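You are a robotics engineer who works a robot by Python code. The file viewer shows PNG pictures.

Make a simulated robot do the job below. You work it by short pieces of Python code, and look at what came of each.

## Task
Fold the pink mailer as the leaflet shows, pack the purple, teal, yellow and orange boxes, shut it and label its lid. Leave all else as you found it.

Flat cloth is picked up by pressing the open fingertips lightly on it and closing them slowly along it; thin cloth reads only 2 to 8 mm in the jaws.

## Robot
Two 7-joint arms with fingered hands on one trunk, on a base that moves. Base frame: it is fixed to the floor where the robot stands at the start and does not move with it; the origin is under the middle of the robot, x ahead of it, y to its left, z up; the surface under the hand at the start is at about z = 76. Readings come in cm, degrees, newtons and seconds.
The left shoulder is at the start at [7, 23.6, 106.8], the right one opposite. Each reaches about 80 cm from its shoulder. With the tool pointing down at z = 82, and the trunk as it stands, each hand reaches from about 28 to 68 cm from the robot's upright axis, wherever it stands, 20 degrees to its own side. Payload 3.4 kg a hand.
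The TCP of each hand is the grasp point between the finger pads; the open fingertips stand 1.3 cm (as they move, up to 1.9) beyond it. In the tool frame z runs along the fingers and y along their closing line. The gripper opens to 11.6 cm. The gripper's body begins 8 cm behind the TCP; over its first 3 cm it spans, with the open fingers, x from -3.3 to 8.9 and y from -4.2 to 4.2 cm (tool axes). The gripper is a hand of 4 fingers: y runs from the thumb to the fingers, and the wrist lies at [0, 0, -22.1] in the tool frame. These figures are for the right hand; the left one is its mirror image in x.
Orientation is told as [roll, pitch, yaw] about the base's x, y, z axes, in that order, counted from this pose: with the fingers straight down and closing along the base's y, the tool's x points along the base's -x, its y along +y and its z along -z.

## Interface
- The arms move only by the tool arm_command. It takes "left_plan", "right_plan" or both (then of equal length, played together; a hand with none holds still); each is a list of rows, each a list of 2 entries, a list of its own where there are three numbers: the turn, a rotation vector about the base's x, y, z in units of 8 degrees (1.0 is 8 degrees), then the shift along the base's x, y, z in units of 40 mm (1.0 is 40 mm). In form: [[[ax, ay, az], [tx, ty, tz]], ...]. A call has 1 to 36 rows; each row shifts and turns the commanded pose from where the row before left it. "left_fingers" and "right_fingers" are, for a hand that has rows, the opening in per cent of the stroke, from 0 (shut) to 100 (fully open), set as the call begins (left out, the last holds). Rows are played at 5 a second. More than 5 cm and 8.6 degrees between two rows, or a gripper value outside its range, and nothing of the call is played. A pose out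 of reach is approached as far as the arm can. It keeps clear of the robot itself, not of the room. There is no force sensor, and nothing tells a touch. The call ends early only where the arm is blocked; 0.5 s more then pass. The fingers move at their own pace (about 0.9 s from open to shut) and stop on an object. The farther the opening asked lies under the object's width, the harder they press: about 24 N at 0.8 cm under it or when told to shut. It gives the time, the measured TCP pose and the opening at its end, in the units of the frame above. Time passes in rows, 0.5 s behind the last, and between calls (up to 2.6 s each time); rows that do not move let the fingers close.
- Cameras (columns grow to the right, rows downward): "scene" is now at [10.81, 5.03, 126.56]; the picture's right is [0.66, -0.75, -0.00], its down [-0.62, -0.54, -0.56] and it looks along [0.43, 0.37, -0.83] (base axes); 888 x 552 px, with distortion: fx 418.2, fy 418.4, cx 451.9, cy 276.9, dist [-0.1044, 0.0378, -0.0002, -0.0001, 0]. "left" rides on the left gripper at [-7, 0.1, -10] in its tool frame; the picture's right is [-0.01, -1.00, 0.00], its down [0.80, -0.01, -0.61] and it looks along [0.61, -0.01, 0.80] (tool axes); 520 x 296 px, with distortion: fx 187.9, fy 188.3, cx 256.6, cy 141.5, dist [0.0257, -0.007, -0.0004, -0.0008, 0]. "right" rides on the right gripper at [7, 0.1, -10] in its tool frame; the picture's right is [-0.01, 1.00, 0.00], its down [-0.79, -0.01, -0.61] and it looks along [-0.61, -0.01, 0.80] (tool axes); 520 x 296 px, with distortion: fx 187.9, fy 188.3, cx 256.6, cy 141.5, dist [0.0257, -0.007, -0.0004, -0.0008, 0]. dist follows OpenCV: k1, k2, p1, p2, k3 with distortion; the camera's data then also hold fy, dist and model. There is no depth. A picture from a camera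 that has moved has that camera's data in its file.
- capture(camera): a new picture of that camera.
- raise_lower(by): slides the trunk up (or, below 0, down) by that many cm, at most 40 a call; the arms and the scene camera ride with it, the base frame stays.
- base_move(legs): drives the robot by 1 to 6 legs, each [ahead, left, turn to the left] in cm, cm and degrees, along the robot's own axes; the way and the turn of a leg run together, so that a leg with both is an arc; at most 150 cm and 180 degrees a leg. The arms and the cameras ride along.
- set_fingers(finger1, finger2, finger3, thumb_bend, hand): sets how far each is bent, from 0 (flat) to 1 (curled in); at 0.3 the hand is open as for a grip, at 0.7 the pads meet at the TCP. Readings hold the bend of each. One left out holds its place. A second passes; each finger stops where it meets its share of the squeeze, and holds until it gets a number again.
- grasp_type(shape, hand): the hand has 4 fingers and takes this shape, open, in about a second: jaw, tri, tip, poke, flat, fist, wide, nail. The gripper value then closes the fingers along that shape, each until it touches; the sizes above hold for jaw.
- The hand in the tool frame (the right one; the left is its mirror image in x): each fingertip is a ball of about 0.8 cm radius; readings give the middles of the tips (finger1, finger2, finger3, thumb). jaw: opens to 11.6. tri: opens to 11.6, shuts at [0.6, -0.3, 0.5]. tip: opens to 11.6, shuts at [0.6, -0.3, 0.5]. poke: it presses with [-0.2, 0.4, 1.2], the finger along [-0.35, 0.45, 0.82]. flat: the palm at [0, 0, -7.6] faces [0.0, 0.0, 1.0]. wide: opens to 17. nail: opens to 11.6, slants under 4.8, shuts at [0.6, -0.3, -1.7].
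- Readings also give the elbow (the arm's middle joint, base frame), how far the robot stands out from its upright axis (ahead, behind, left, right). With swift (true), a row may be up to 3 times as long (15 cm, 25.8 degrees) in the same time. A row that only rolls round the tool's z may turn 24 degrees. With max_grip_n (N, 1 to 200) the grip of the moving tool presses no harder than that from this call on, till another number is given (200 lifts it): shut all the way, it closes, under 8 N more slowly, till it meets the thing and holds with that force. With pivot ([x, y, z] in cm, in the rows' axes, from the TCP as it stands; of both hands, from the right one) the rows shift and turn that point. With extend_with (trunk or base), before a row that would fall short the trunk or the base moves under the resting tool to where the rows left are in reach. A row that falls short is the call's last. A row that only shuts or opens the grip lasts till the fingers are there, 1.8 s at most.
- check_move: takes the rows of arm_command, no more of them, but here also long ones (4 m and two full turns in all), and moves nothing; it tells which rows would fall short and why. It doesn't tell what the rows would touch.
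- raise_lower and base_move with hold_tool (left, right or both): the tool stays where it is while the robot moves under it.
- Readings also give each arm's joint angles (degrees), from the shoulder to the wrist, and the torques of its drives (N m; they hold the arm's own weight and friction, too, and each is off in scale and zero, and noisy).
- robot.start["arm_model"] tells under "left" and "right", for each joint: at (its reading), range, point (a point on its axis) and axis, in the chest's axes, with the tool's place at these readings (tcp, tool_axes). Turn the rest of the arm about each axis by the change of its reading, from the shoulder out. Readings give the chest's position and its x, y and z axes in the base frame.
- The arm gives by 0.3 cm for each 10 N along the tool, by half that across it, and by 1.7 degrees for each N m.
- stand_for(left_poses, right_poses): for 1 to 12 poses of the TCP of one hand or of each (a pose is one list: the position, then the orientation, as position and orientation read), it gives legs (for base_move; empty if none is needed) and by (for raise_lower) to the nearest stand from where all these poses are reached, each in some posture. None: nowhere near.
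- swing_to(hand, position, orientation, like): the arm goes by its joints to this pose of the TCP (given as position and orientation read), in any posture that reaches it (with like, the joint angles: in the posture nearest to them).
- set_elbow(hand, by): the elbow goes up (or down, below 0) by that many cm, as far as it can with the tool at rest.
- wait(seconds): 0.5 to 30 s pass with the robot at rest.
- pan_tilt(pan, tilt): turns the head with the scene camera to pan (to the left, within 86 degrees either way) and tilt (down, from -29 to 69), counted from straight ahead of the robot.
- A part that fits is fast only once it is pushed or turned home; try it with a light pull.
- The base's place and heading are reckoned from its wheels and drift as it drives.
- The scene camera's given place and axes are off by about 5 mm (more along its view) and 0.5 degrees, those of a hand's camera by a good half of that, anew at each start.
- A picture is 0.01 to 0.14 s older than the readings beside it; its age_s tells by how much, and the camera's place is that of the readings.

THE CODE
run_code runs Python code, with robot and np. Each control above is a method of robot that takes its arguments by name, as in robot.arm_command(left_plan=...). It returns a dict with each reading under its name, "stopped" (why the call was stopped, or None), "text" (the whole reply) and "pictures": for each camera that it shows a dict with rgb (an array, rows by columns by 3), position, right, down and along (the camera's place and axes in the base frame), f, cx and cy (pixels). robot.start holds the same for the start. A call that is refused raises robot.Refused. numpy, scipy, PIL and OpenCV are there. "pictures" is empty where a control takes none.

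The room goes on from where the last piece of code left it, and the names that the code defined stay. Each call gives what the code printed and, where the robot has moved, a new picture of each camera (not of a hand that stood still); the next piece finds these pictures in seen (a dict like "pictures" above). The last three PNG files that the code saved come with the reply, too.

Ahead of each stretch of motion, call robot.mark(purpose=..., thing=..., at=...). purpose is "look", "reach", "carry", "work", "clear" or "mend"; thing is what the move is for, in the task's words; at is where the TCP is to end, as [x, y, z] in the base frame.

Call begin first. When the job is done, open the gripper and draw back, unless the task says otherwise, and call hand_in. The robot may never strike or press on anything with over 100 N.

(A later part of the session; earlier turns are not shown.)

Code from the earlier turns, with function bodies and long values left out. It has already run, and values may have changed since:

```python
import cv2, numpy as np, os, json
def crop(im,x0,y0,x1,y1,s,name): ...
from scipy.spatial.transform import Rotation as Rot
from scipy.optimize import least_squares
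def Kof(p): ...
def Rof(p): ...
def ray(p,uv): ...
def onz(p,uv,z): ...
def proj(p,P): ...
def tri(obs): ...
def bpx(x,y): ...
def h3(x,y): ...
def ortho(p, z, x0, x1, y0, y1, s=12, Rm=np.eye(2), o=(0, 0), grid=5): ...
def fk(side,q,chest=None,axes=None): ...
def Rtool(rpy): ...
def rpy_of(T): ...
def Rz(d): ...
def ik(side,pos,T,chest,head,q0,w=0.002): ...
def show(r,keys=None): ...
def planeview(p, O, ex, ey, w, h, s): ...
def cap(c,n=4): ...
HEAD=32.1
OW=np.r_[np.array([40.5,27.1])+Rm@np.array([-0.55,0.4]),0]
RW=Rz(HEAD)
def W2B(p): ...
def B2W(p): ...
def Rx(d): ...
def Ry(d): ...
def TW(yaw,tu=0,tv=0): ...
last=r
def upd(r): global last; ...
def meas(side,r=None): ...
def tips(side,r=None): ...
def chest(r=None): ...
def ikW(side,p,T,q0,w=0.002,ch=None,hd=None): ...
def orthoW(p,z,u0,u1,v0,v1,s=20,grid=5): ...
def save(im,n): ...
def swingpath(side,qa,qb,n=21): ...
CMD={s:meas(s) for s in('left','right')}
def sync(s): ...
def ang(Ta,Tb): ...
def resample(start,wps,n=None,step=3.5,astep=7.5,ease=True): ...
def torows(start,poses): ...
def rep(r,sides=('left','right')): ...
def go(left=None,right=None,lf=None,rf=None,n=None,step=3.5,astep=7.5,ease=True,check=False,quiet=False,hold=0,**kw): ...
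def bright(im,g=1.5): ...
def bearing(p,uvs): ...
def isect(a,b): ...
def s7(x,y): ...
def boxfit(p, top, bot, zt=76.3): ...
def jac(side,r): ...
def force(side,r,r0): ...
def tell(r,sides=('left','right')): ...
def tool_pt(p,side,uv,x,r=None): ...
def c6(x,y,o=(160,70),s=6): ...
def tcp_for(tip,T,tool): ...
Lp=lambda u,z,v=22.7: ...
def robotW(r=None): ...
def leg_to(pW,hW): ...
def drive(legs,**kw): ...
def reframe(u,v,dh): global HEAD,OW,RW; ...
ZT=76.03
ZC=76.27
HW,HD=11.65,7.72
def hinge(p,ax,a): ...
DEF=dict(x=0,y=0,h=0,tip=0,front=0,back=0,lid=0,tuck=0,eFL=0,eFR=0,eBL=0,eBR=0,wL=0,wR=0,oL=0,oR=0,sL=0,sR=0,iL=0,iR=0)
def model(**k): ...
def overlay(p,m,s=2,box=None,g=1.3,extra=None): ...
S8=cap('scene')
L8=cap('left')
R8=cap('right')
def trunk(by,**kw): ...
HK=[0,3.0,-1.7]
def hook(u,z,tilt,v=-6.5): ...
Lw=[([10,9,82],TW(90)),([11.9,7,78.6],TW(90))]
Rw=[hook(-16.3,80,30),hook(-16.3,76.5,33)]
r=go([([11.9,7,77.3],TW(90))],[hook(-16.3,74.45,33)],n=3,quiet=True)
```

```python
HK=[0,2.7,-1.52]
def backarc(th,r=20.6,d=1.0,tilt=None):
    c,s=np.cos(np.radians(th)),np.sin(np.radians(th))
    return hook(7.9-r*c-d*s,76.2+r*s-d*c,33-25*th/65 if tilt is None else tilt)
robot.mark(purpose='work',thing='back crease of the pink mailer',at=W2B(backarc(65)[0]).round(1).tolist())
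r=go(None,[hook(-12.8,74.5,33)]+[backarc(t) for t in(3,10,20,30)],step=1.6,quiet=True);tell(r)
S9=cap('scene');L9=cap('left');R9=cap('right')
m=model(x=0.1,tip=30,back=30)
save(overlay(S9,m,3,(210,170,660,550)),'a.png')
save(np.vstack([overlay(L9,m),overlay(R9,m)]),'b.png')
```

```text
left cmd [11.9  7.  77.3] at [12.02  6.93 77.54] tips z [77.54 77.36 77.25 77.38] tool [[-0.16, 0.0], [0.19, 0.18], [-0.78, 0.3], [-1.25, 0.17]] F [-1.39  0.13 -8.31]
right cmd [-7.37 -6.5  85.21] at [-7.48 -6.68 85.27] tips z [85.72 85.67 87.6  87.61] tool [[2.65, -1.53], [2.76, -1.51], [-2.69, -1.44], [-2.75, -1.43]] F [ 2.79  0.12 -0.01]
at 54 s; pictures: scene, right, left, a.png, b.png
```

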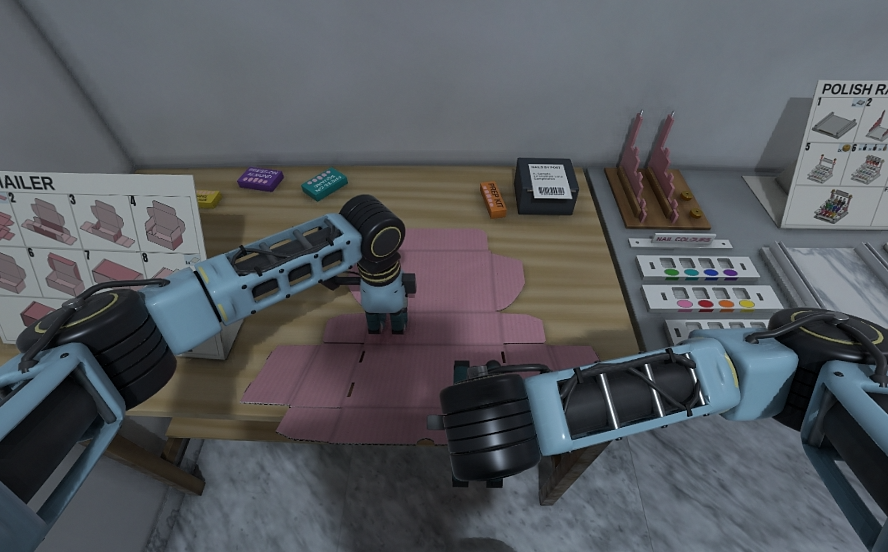

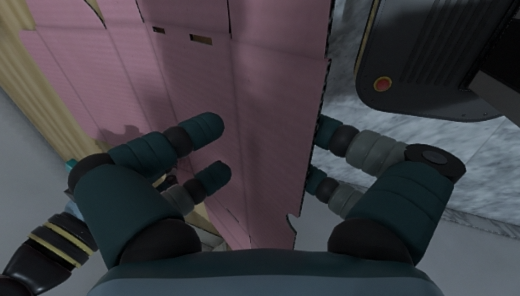

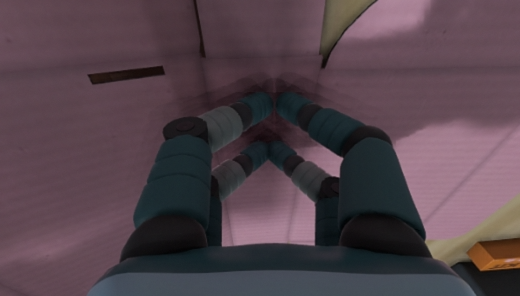

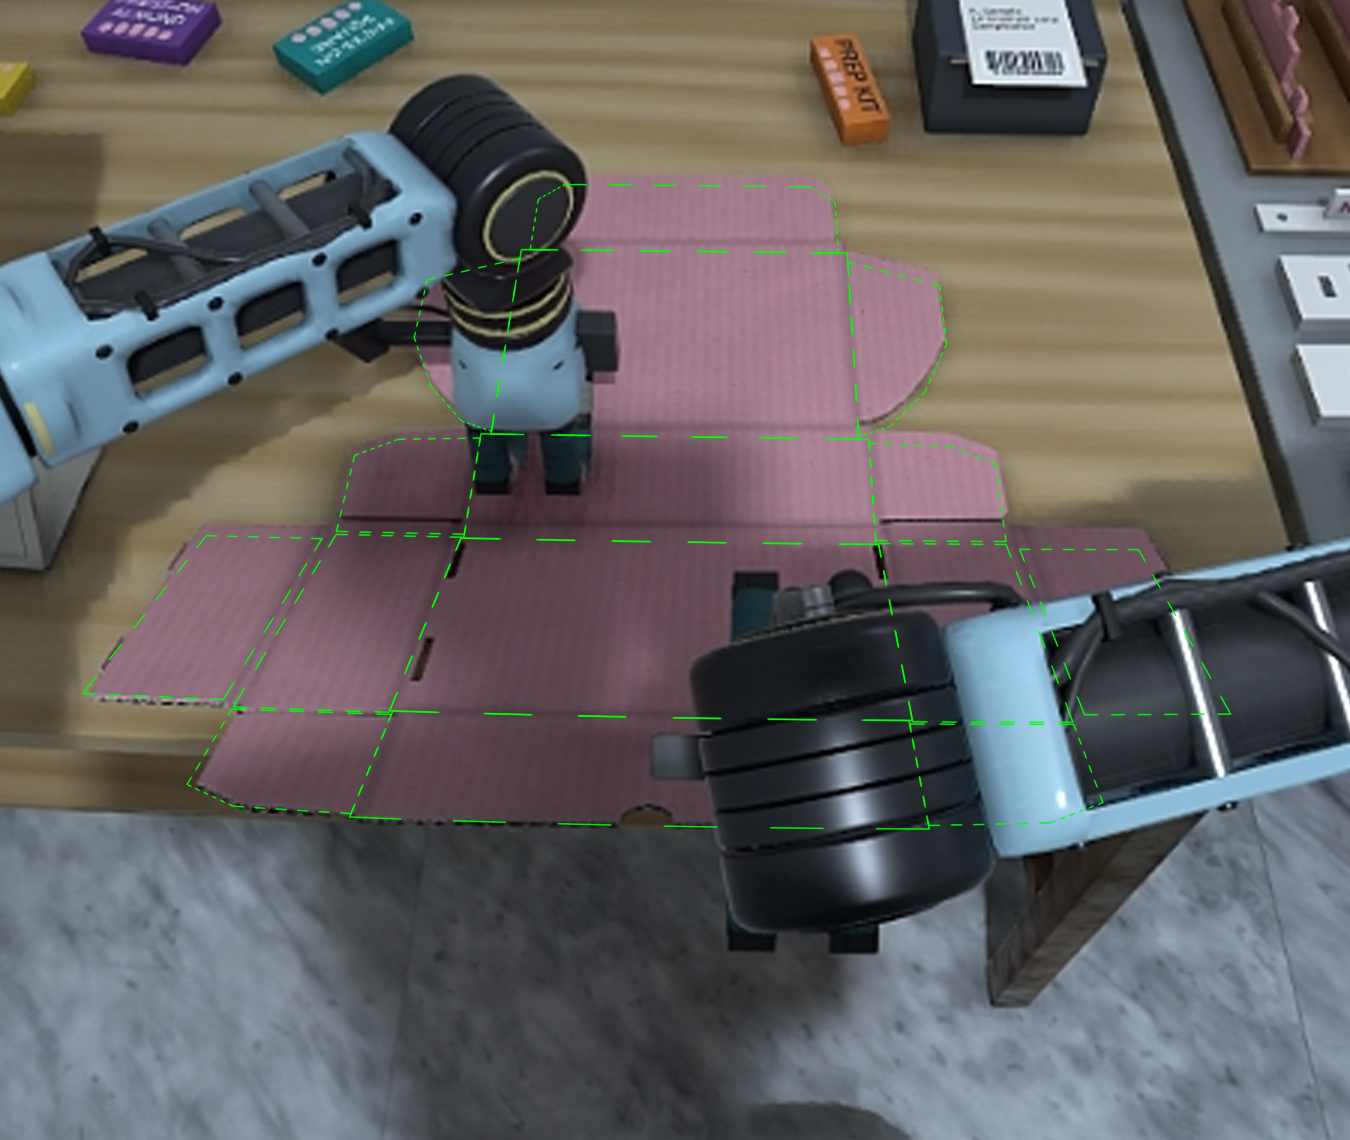

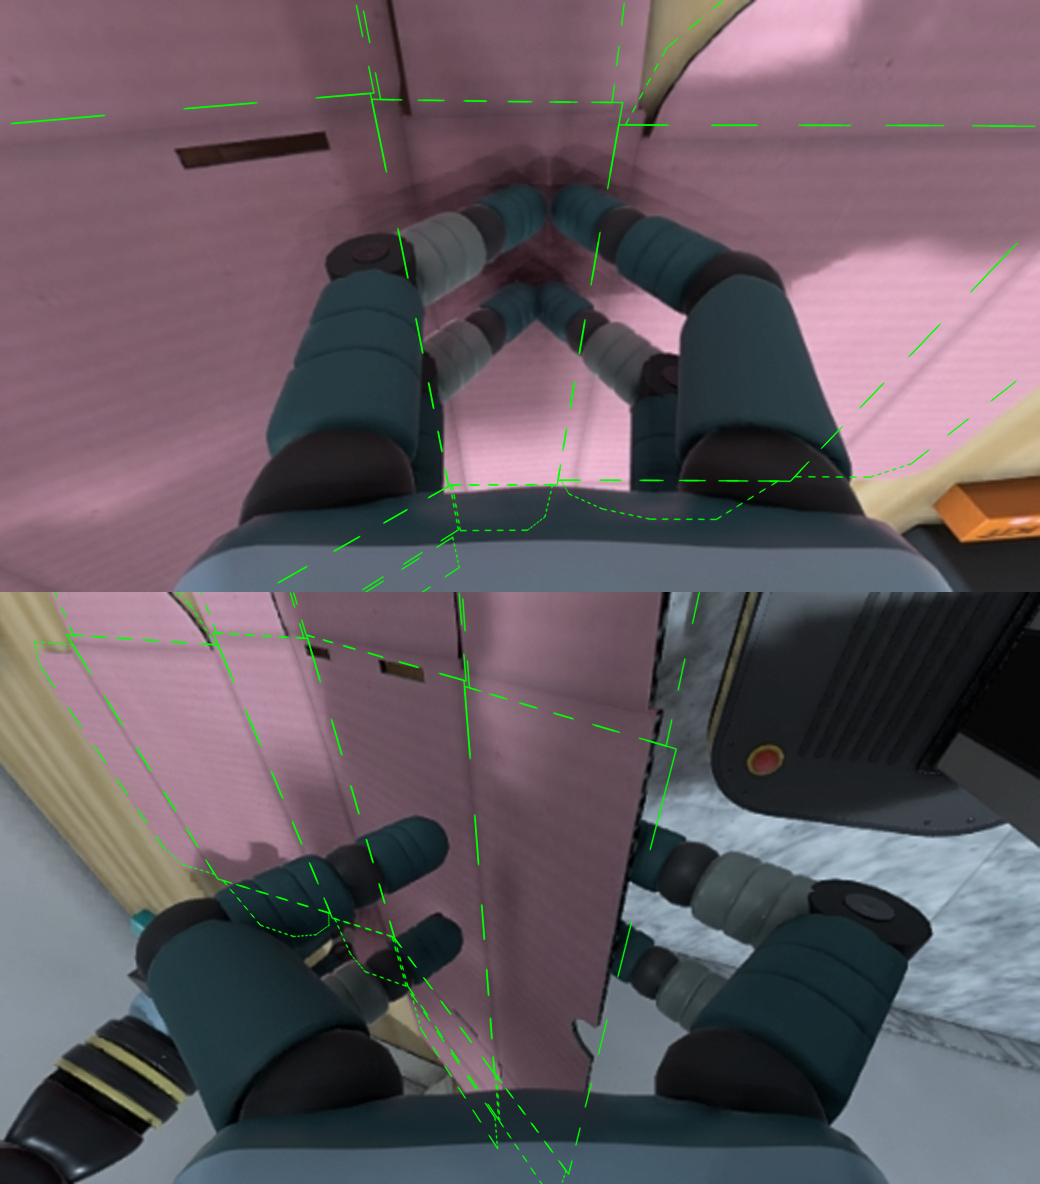

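```python
def backarc(th,r=19.7,d=1.0,tilt=None):
    c,s=np.cos(np.radians(th)),np.sin(np.radians(th))
    return hook(8.6-r*c-d*s,76.4+r*s-d*c,33-25*th/65 if tilt is None else tilt)
r=go([([11.9,7,77.15],TW(90))],[backarc(t) for t in(32,40,50,58,66)],step=1.6,quiet=True);tell(r)
S9=cap('scene');L9=cap('left');R9=cap('right')
m=model(x=0.8,tip=66,back=66)
save(overlay(S9,m,3,(210,170,660,550)),'a.png')
save(np.vstack([overlay(L9,m),overlay(R9,m)]),'b.png')
```

```text
left cmd [11.9   7.   77.15] at [12.    6.91 77.75] tips z [77.38 77.29 77.33 77.4 ] tool [[0.28, 0.36], [0.29, 0.46], [-0.69, 0.43], [-0.62, 0.35]] F [ -2.14   0.37 -12.51]
right cmd [ 2.55 -6.5  92.84] at [ 2.5  -6.59 93.13] tips z [94.31 94.26 94.9  94.91] tool [[2.65, -1.53], [2.76, -1.51], [-2.69, -1.44], [-2.75, -1.43]] F [ 1.84 -0.25  8.99]
at 56 s; pictures: scene, right, left, a.png, b.png
```

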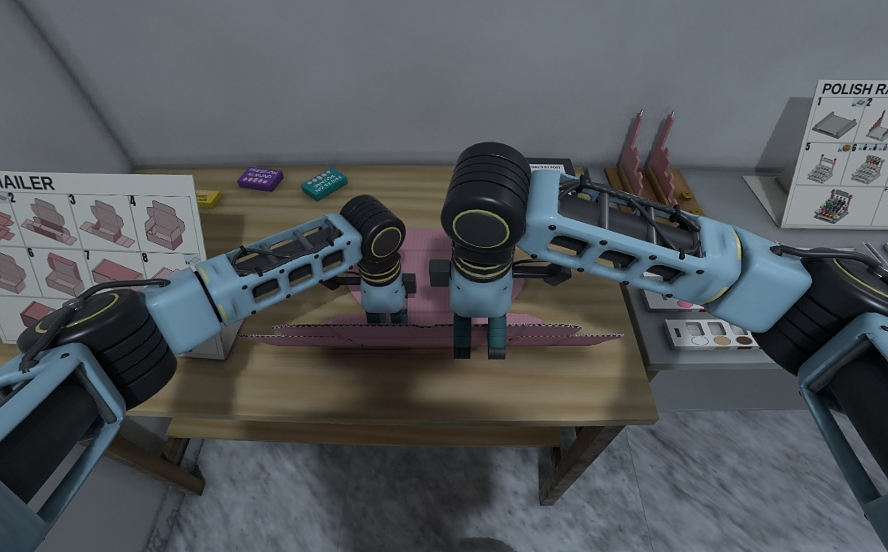

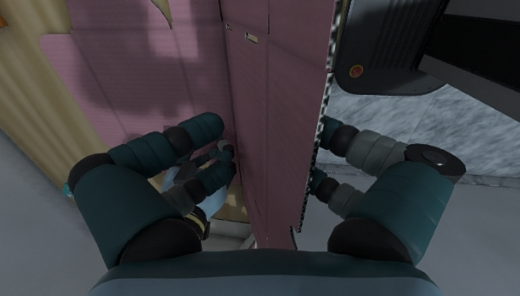

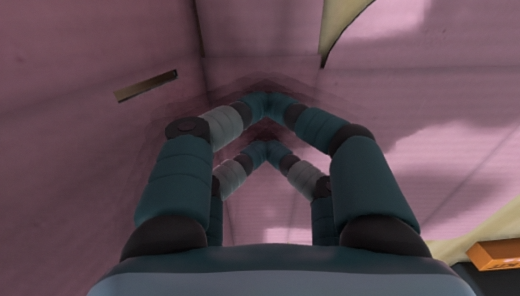

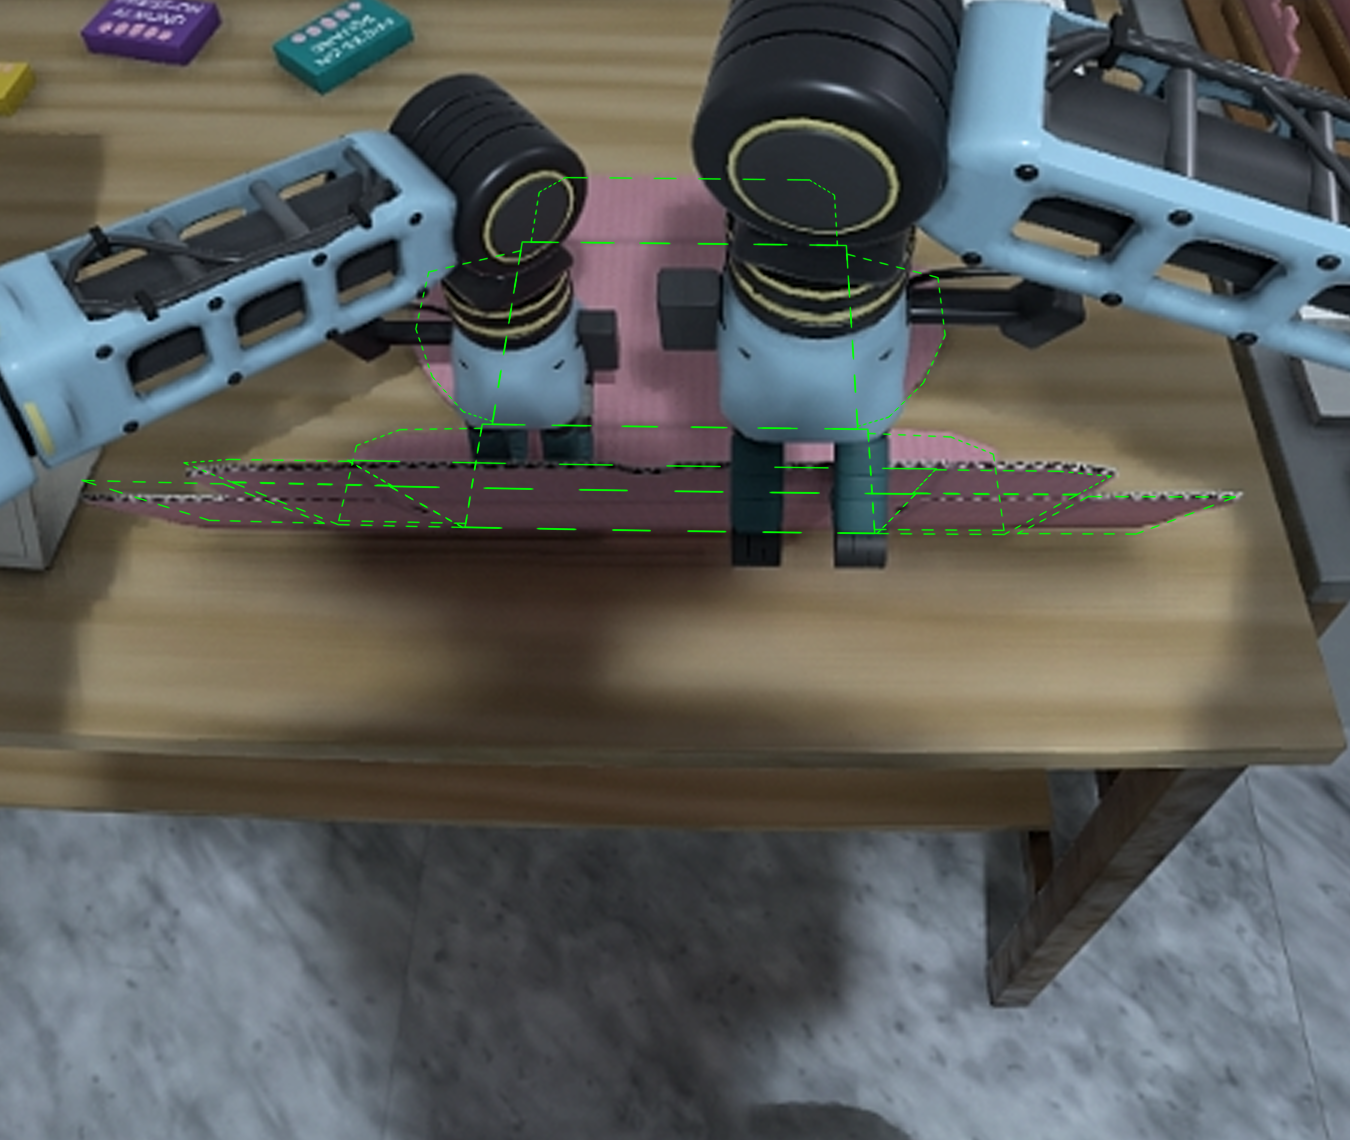

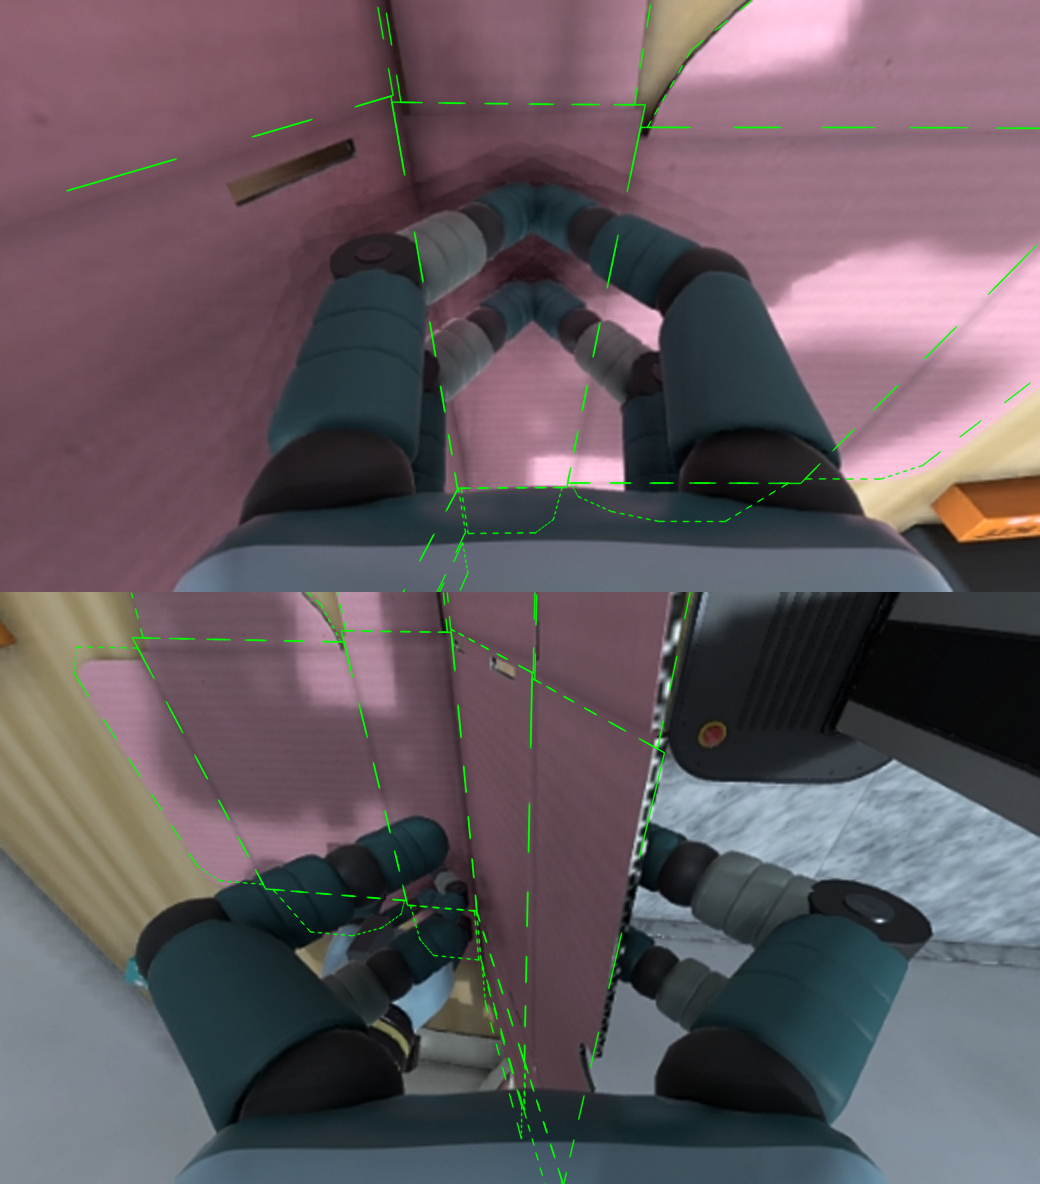

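```python
robot.mark(purpose='work',thing='base of the pink mailer back down',at=W2B(backarc(50)[0]).round(1).tolist())
r=go(None,[backarc(t) for t in(58,50)],step=1.8,quiet=True);tell(r)
R9=cap('right')
m=model(x=0.8,h=0.5,tip=50,back=50)
save(overlay(R9,m,3),'b.png')
```

```text
left cmd [11.9   7.   77.15] at [12.    6.92 77.74] tips z [77.37 77.28 77.32 77.39] tool [[0.28, 0.36], [0.29, 0.46], [-0.69, 0.43], [-0.62, 0.35]] F [ -2.42   0.53 -11.76]
right cmd [-1.84 -6.5  90.01] at [-1.78 -6.67 90.06] tips z [90.92 90.78 92.09 92.1 ] tool [[2.65, -1.53], [2.85, -1.43], [-2.69, -1.44], [-2.75, -1.43]] F [ 2.72 -0.62  3.81]
at 58 s; pictures: scene, right, b.png
```

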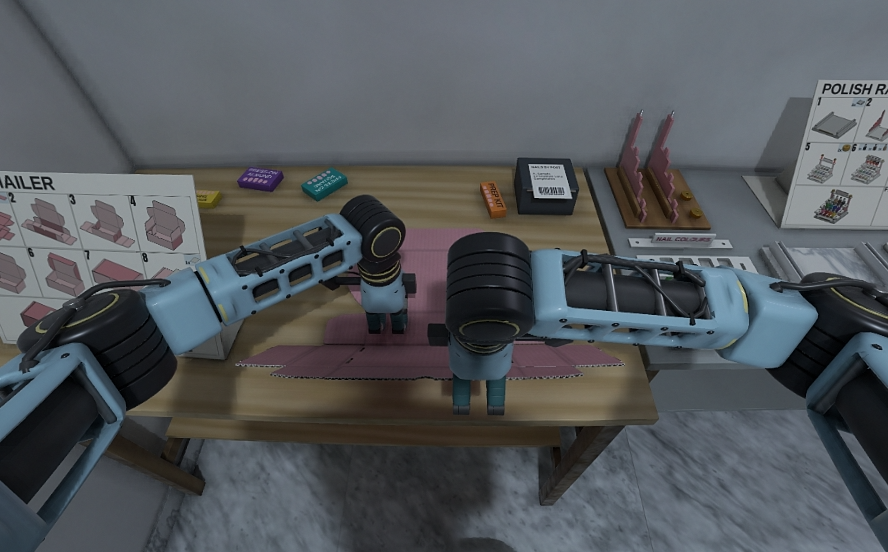

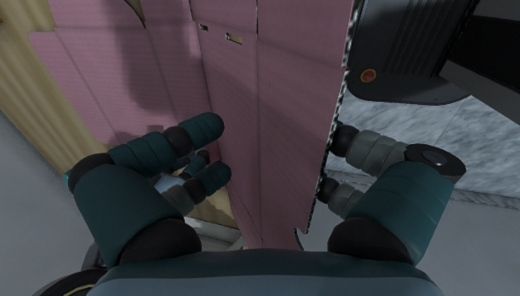

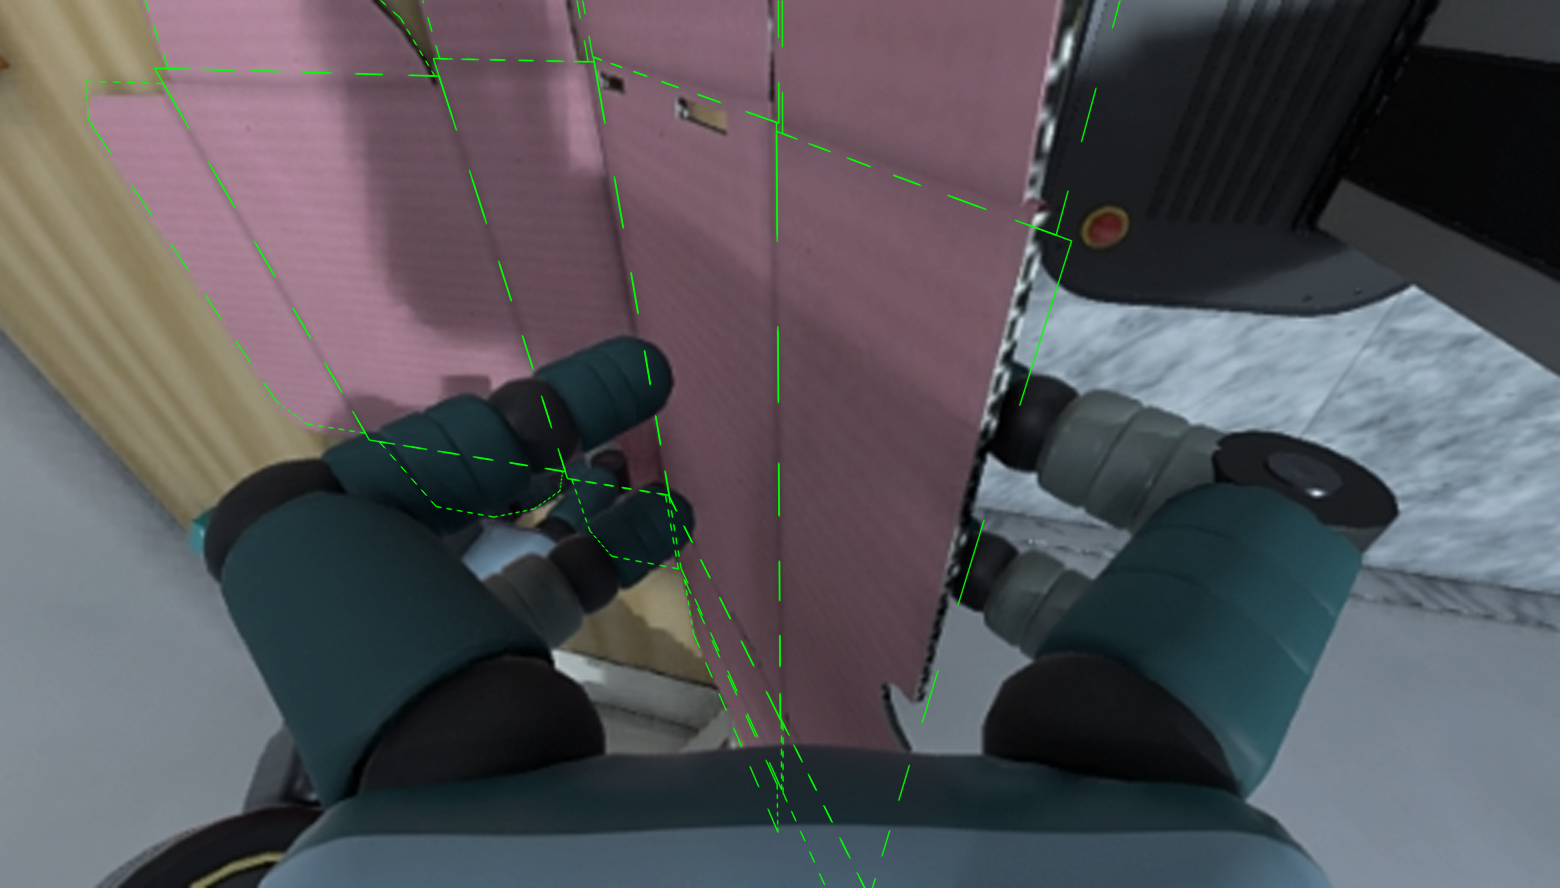

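```python
robot.mark(purpose='work',thing='base of the pink mailer back down',at=W2B(backarc(20)[0]).round(1).tolist())
r=go([([11.3,7,81],TW(90)),([7,7,84.5],TW(90))],[backarc(t) for t in(40,30,20)],step=1.8,quiet=True);tell(r)
S9=cap('scene');L9=cap('left');R9=cap('right')
m=model(x=0.8,h=0.5,tip=20,back=20)
save(overlay(S9,m,3,(210,170,660,550)),'a.png')
save(np.vstack([overlay(L9,m),overlay(R9,m)]),'b.png')
```

```text
left cmd [ 7.   7.  84.5] at [ 6.91  6.81 84.5 ] tips z [84.15 84.1  84.06 84.16] tool [[0.28, 0.36], [0.28, 0.39], [-0.69, 0.43], [-0.62, 0.35]] F [-0.21 -0.13 -0.53]
right cmd [-7.16 -6.5  81.98] at [-7.19 -6.74 81.97] tips z [82.23 82.26 84.41 84.44] tool [[2.65, -1.53], [2.68, -1.58], [-2.69, -1.44], [-2.75, -1.43]] F [ 2.19 -0.04 -1.45]
at 61 s; pictures: scene, right, left, a.png, b.png
```

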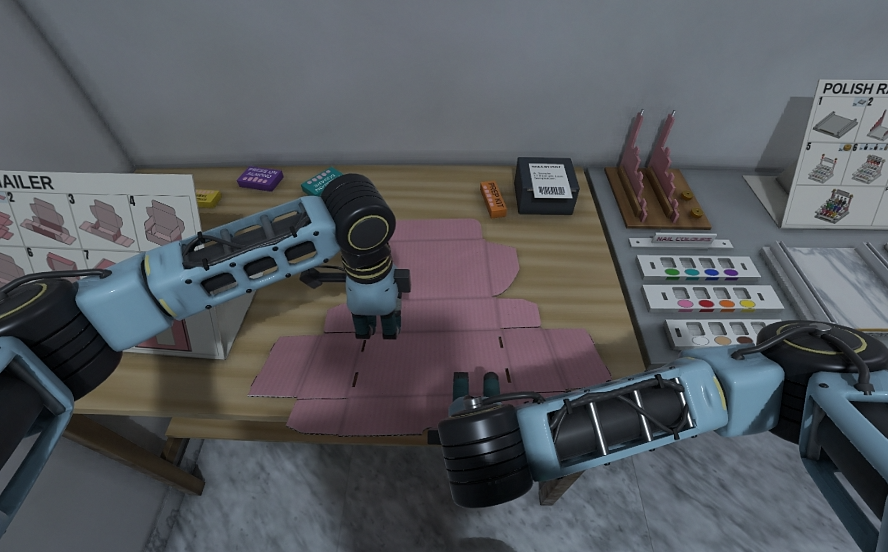

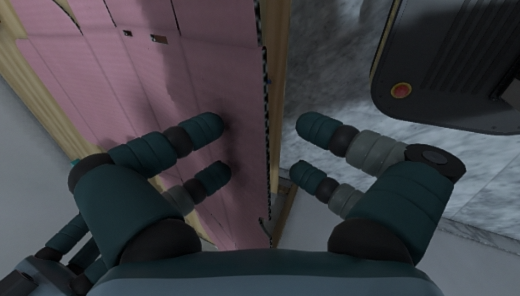

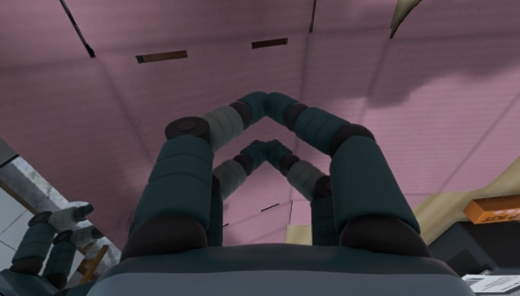

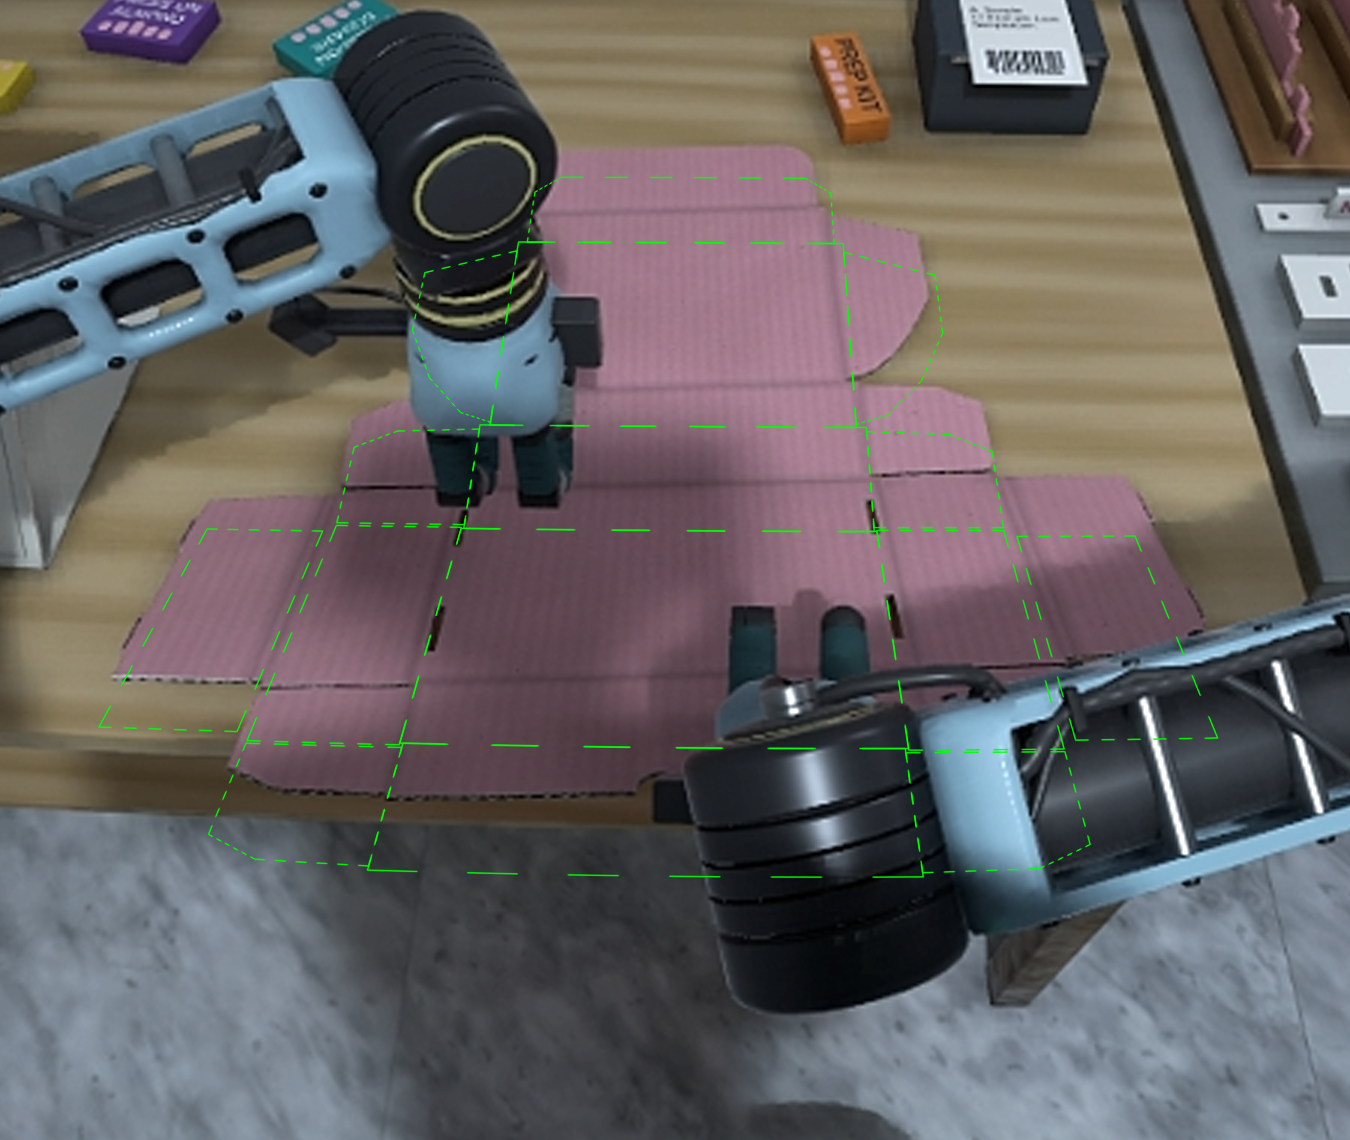

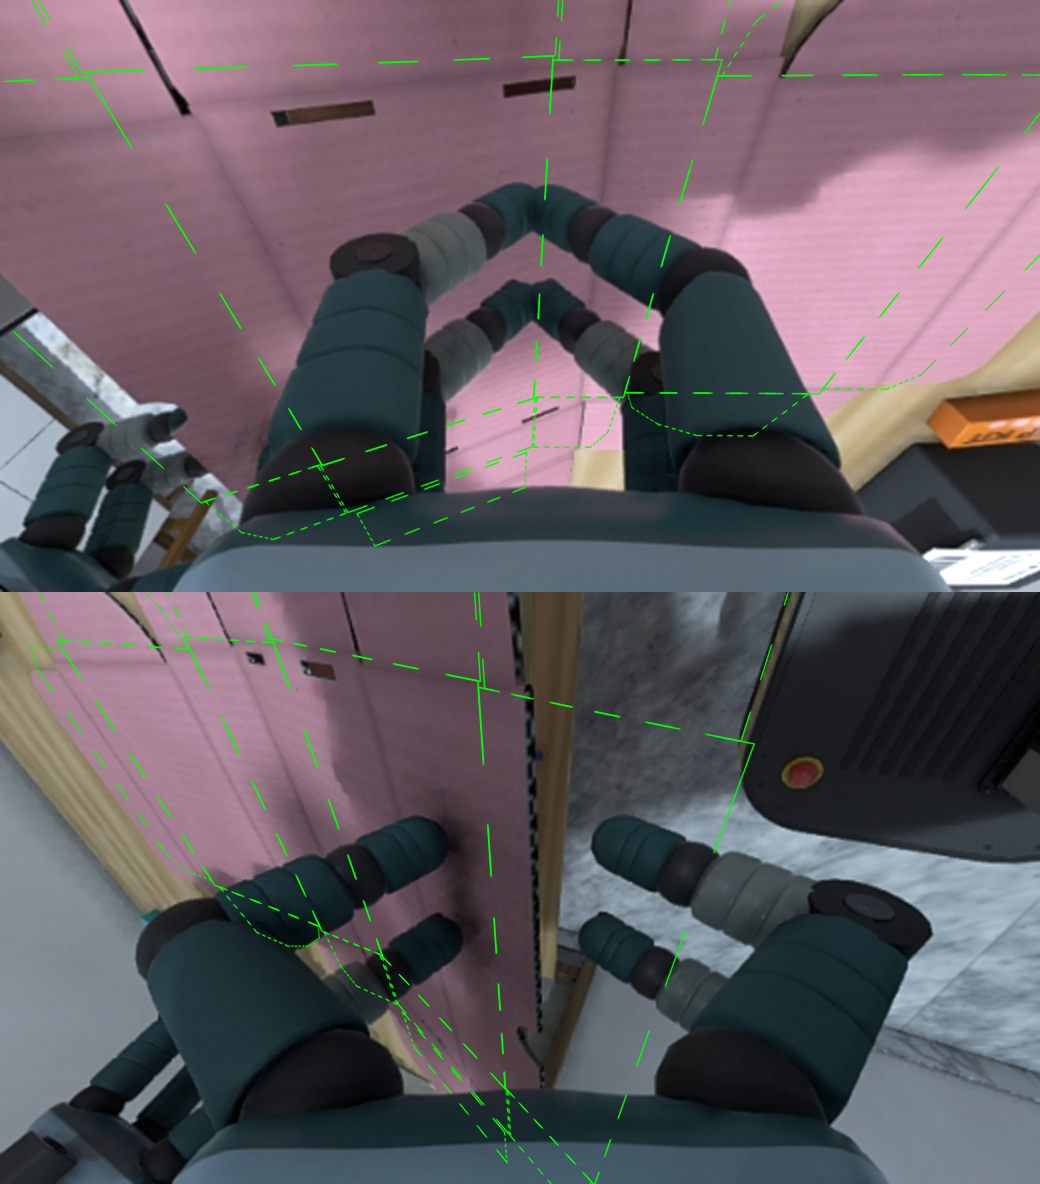

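```python
def fit(obs,free,init,prior=0.02):
    "obs: (picture, panel, vertex, pixel)"
    x0=np.array([init.get(k,0) for k in free],float)
    def f(x):
        m=model(**{**init,**dict(zip(free,x))})
        return np.r_[np.concatenate([proj(p,W2B(m[n][i]))[0]-np.array(uv) for p,n,i,uv in obs]),prior*(x-x0)]
    s=least_squares(f,x0);out={**init,**{k:round(float(v),1) for k,v in zip(free,s.x)}}
    print(out,'res',np.abs(s.fun[:2*len(obs)]).reshape(-1,2).max(1).round(1));return out
def sc(x,y,o=(210,170),s=3): return (o[0]+(x+0.5)/s-0.5,o[1]+(y+0.5)/s-0.5)
def hl(x,y): return ((x+0.5)/2-0.5,(y+0.5)/2-0.5)
def hr(x,y): return ((x+0.5)/2-0.5,(y-592+0.5)/2-0.5)
obs=[(S9,'base',0,sc(410,686)),(S9,'base',2,sc(870,478)),(S9,'front',1,sc(388,798)),(S9,'iL',1,sc(112,678)),(S9,'iL',2,sc(210,500)),(S9,'iR',2,sc(1127,477)),(S9,'lid',3,sc(852,381)),(S9,'lid',2,sc(828,207)),
(L9,'base',0,hl(187,112)),(L9,'base',3,hl(623,66)),(L9,'lid',0,hl(783,76)),(R9,'base',1,hr(358,660)),(R9,'front',2,hr(528,688))]
ST=fit(obs,['x','y','h','tip','back','lid','front'],dict(x=4,tip=23,back=23))
m=model(**ST);print(m['front'],tips('right'))
save(overlay(S9,m,3,(210,170,660,550)),'a.png')
```

```text
{'x': 3.8, 'tip': 21.7, 'back': 22.8, 'y': -0.3, 'h': 2.1, 'lid': -1.5, 'front': 0.8} res [3.  1.7 1.5 3.2 3.3 0.8 0.1 1.8 7.8 3.1 0.7 4.3 0.7]
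[[ -3.24  10.95  81.88]
 [ -9.52  10.72  84.48]
 [ -8.68 -12.27  84.48]
 [ -2.4  -12.04  81.88]] [[-10.24  -8.73  82.23]
 [-10.28  -4.78  82.26]
 [ -5.36  -4.85  84.41]
 [ -5.31  -8.63  84.44]]
at 61 s; pictures: a.png
```

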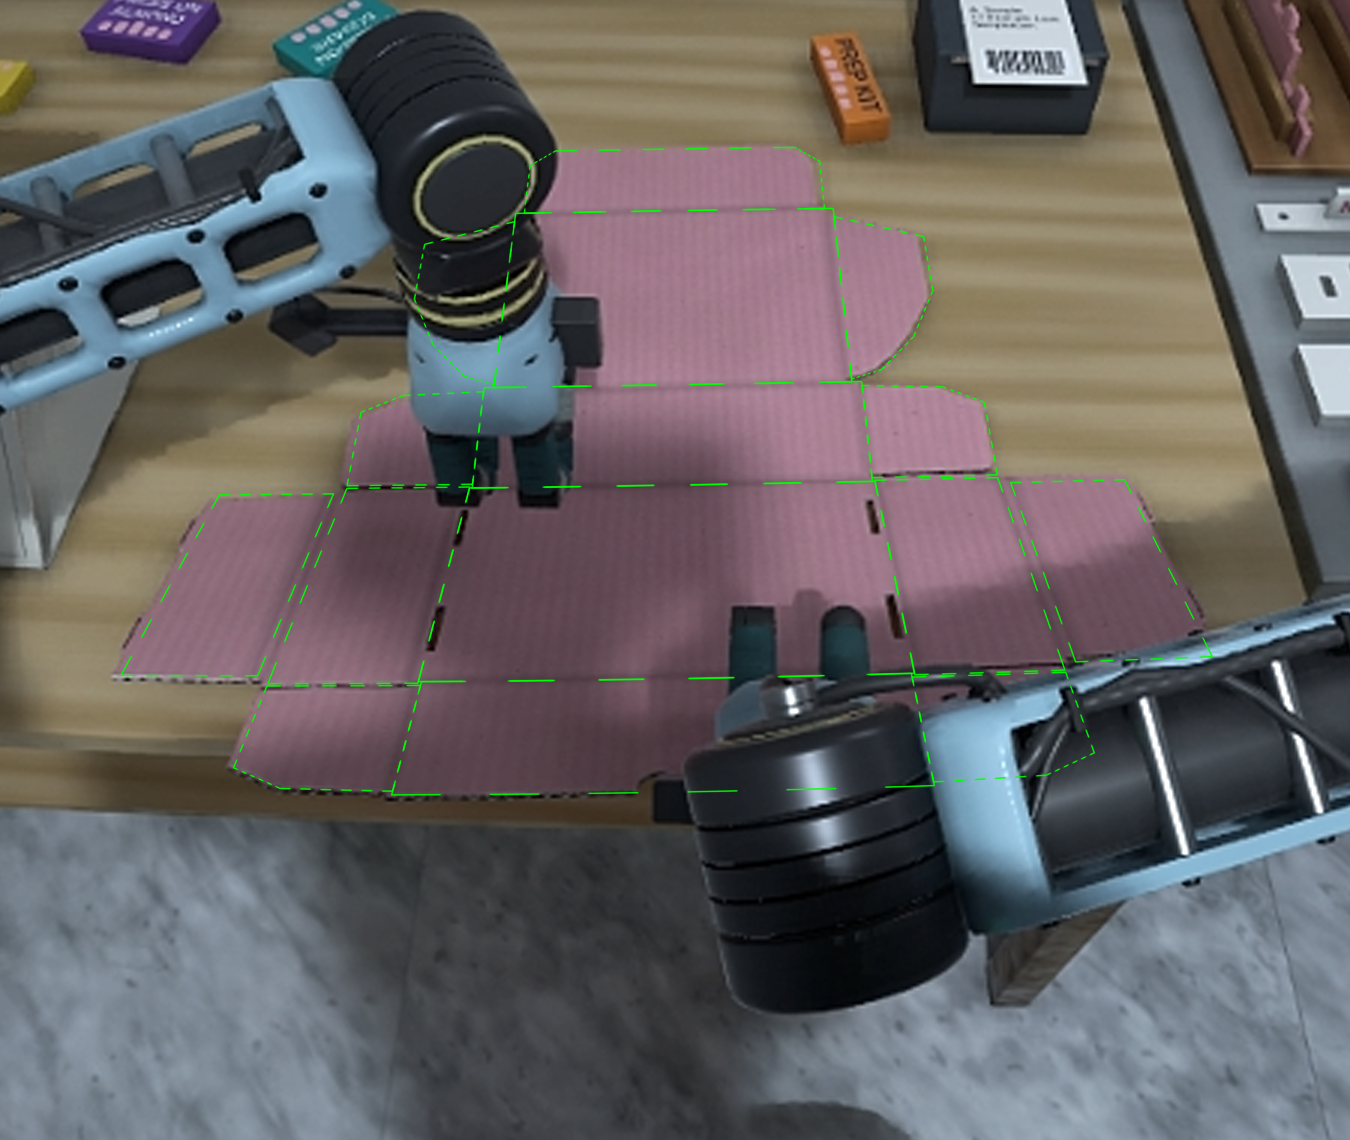

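```python
def plate(th,r,d,tilt,hu,hz=76.2,v=-6.7):
    c,s=np.cos(np.radians(th)),np.sin(np.radians(th))
    return hook(hu-r*c-d*s,hz+r*s-d*c,tilt,v)
robot.mark(purpose='work',thing='base of the pink mailer flat on the table',at=W2B([7,7,77.2]).round(1).tolist())
r0=last
r=go([([7,7,79.3],TW(90)),([7,7,77.2],TW(90))],[plate(14,21.3,2.2,28,11.75),plate(7,20.5,1.8,31,11.75),plate(0,20.2,1.55,33,11.75)],n=7,quiet=True);tell(r)
S9=cap('scene');L9=cap('left');R9=cap('right')
m=model(**{**ST,'tip':0,'back':15})
save(overlay(S9,m,3,(210,170,660,550)),'a.png')
save(np.vstack([overlay(L9,m),overlay(R9,m)]),'b.png')
```

```text
left cmd [ 7.   7.  77.2] at [ 7.2   6.82 77.77] tips z [77.41 77.37 77.34 77.43] tool [[0.28, 0.36], [0.28, 0.39], [-0.69, 0.43], [-0.62, 0.35]] F [ -2.02  -1.08 -10.83]
right cmd [-5.36 -6.7  74.85] at [-5.38 -6.76 75.05] tips z [74.89 74.9  77.72 77.76] tool [[2.65, -1.53], [2.68, -1.58], [-2.69, -1.44], [-2.75, -1.43]] F [ 0.07  0.26 -0.4 ]
at 63 s; pictures: scene, right, left, a.png, b.png
```

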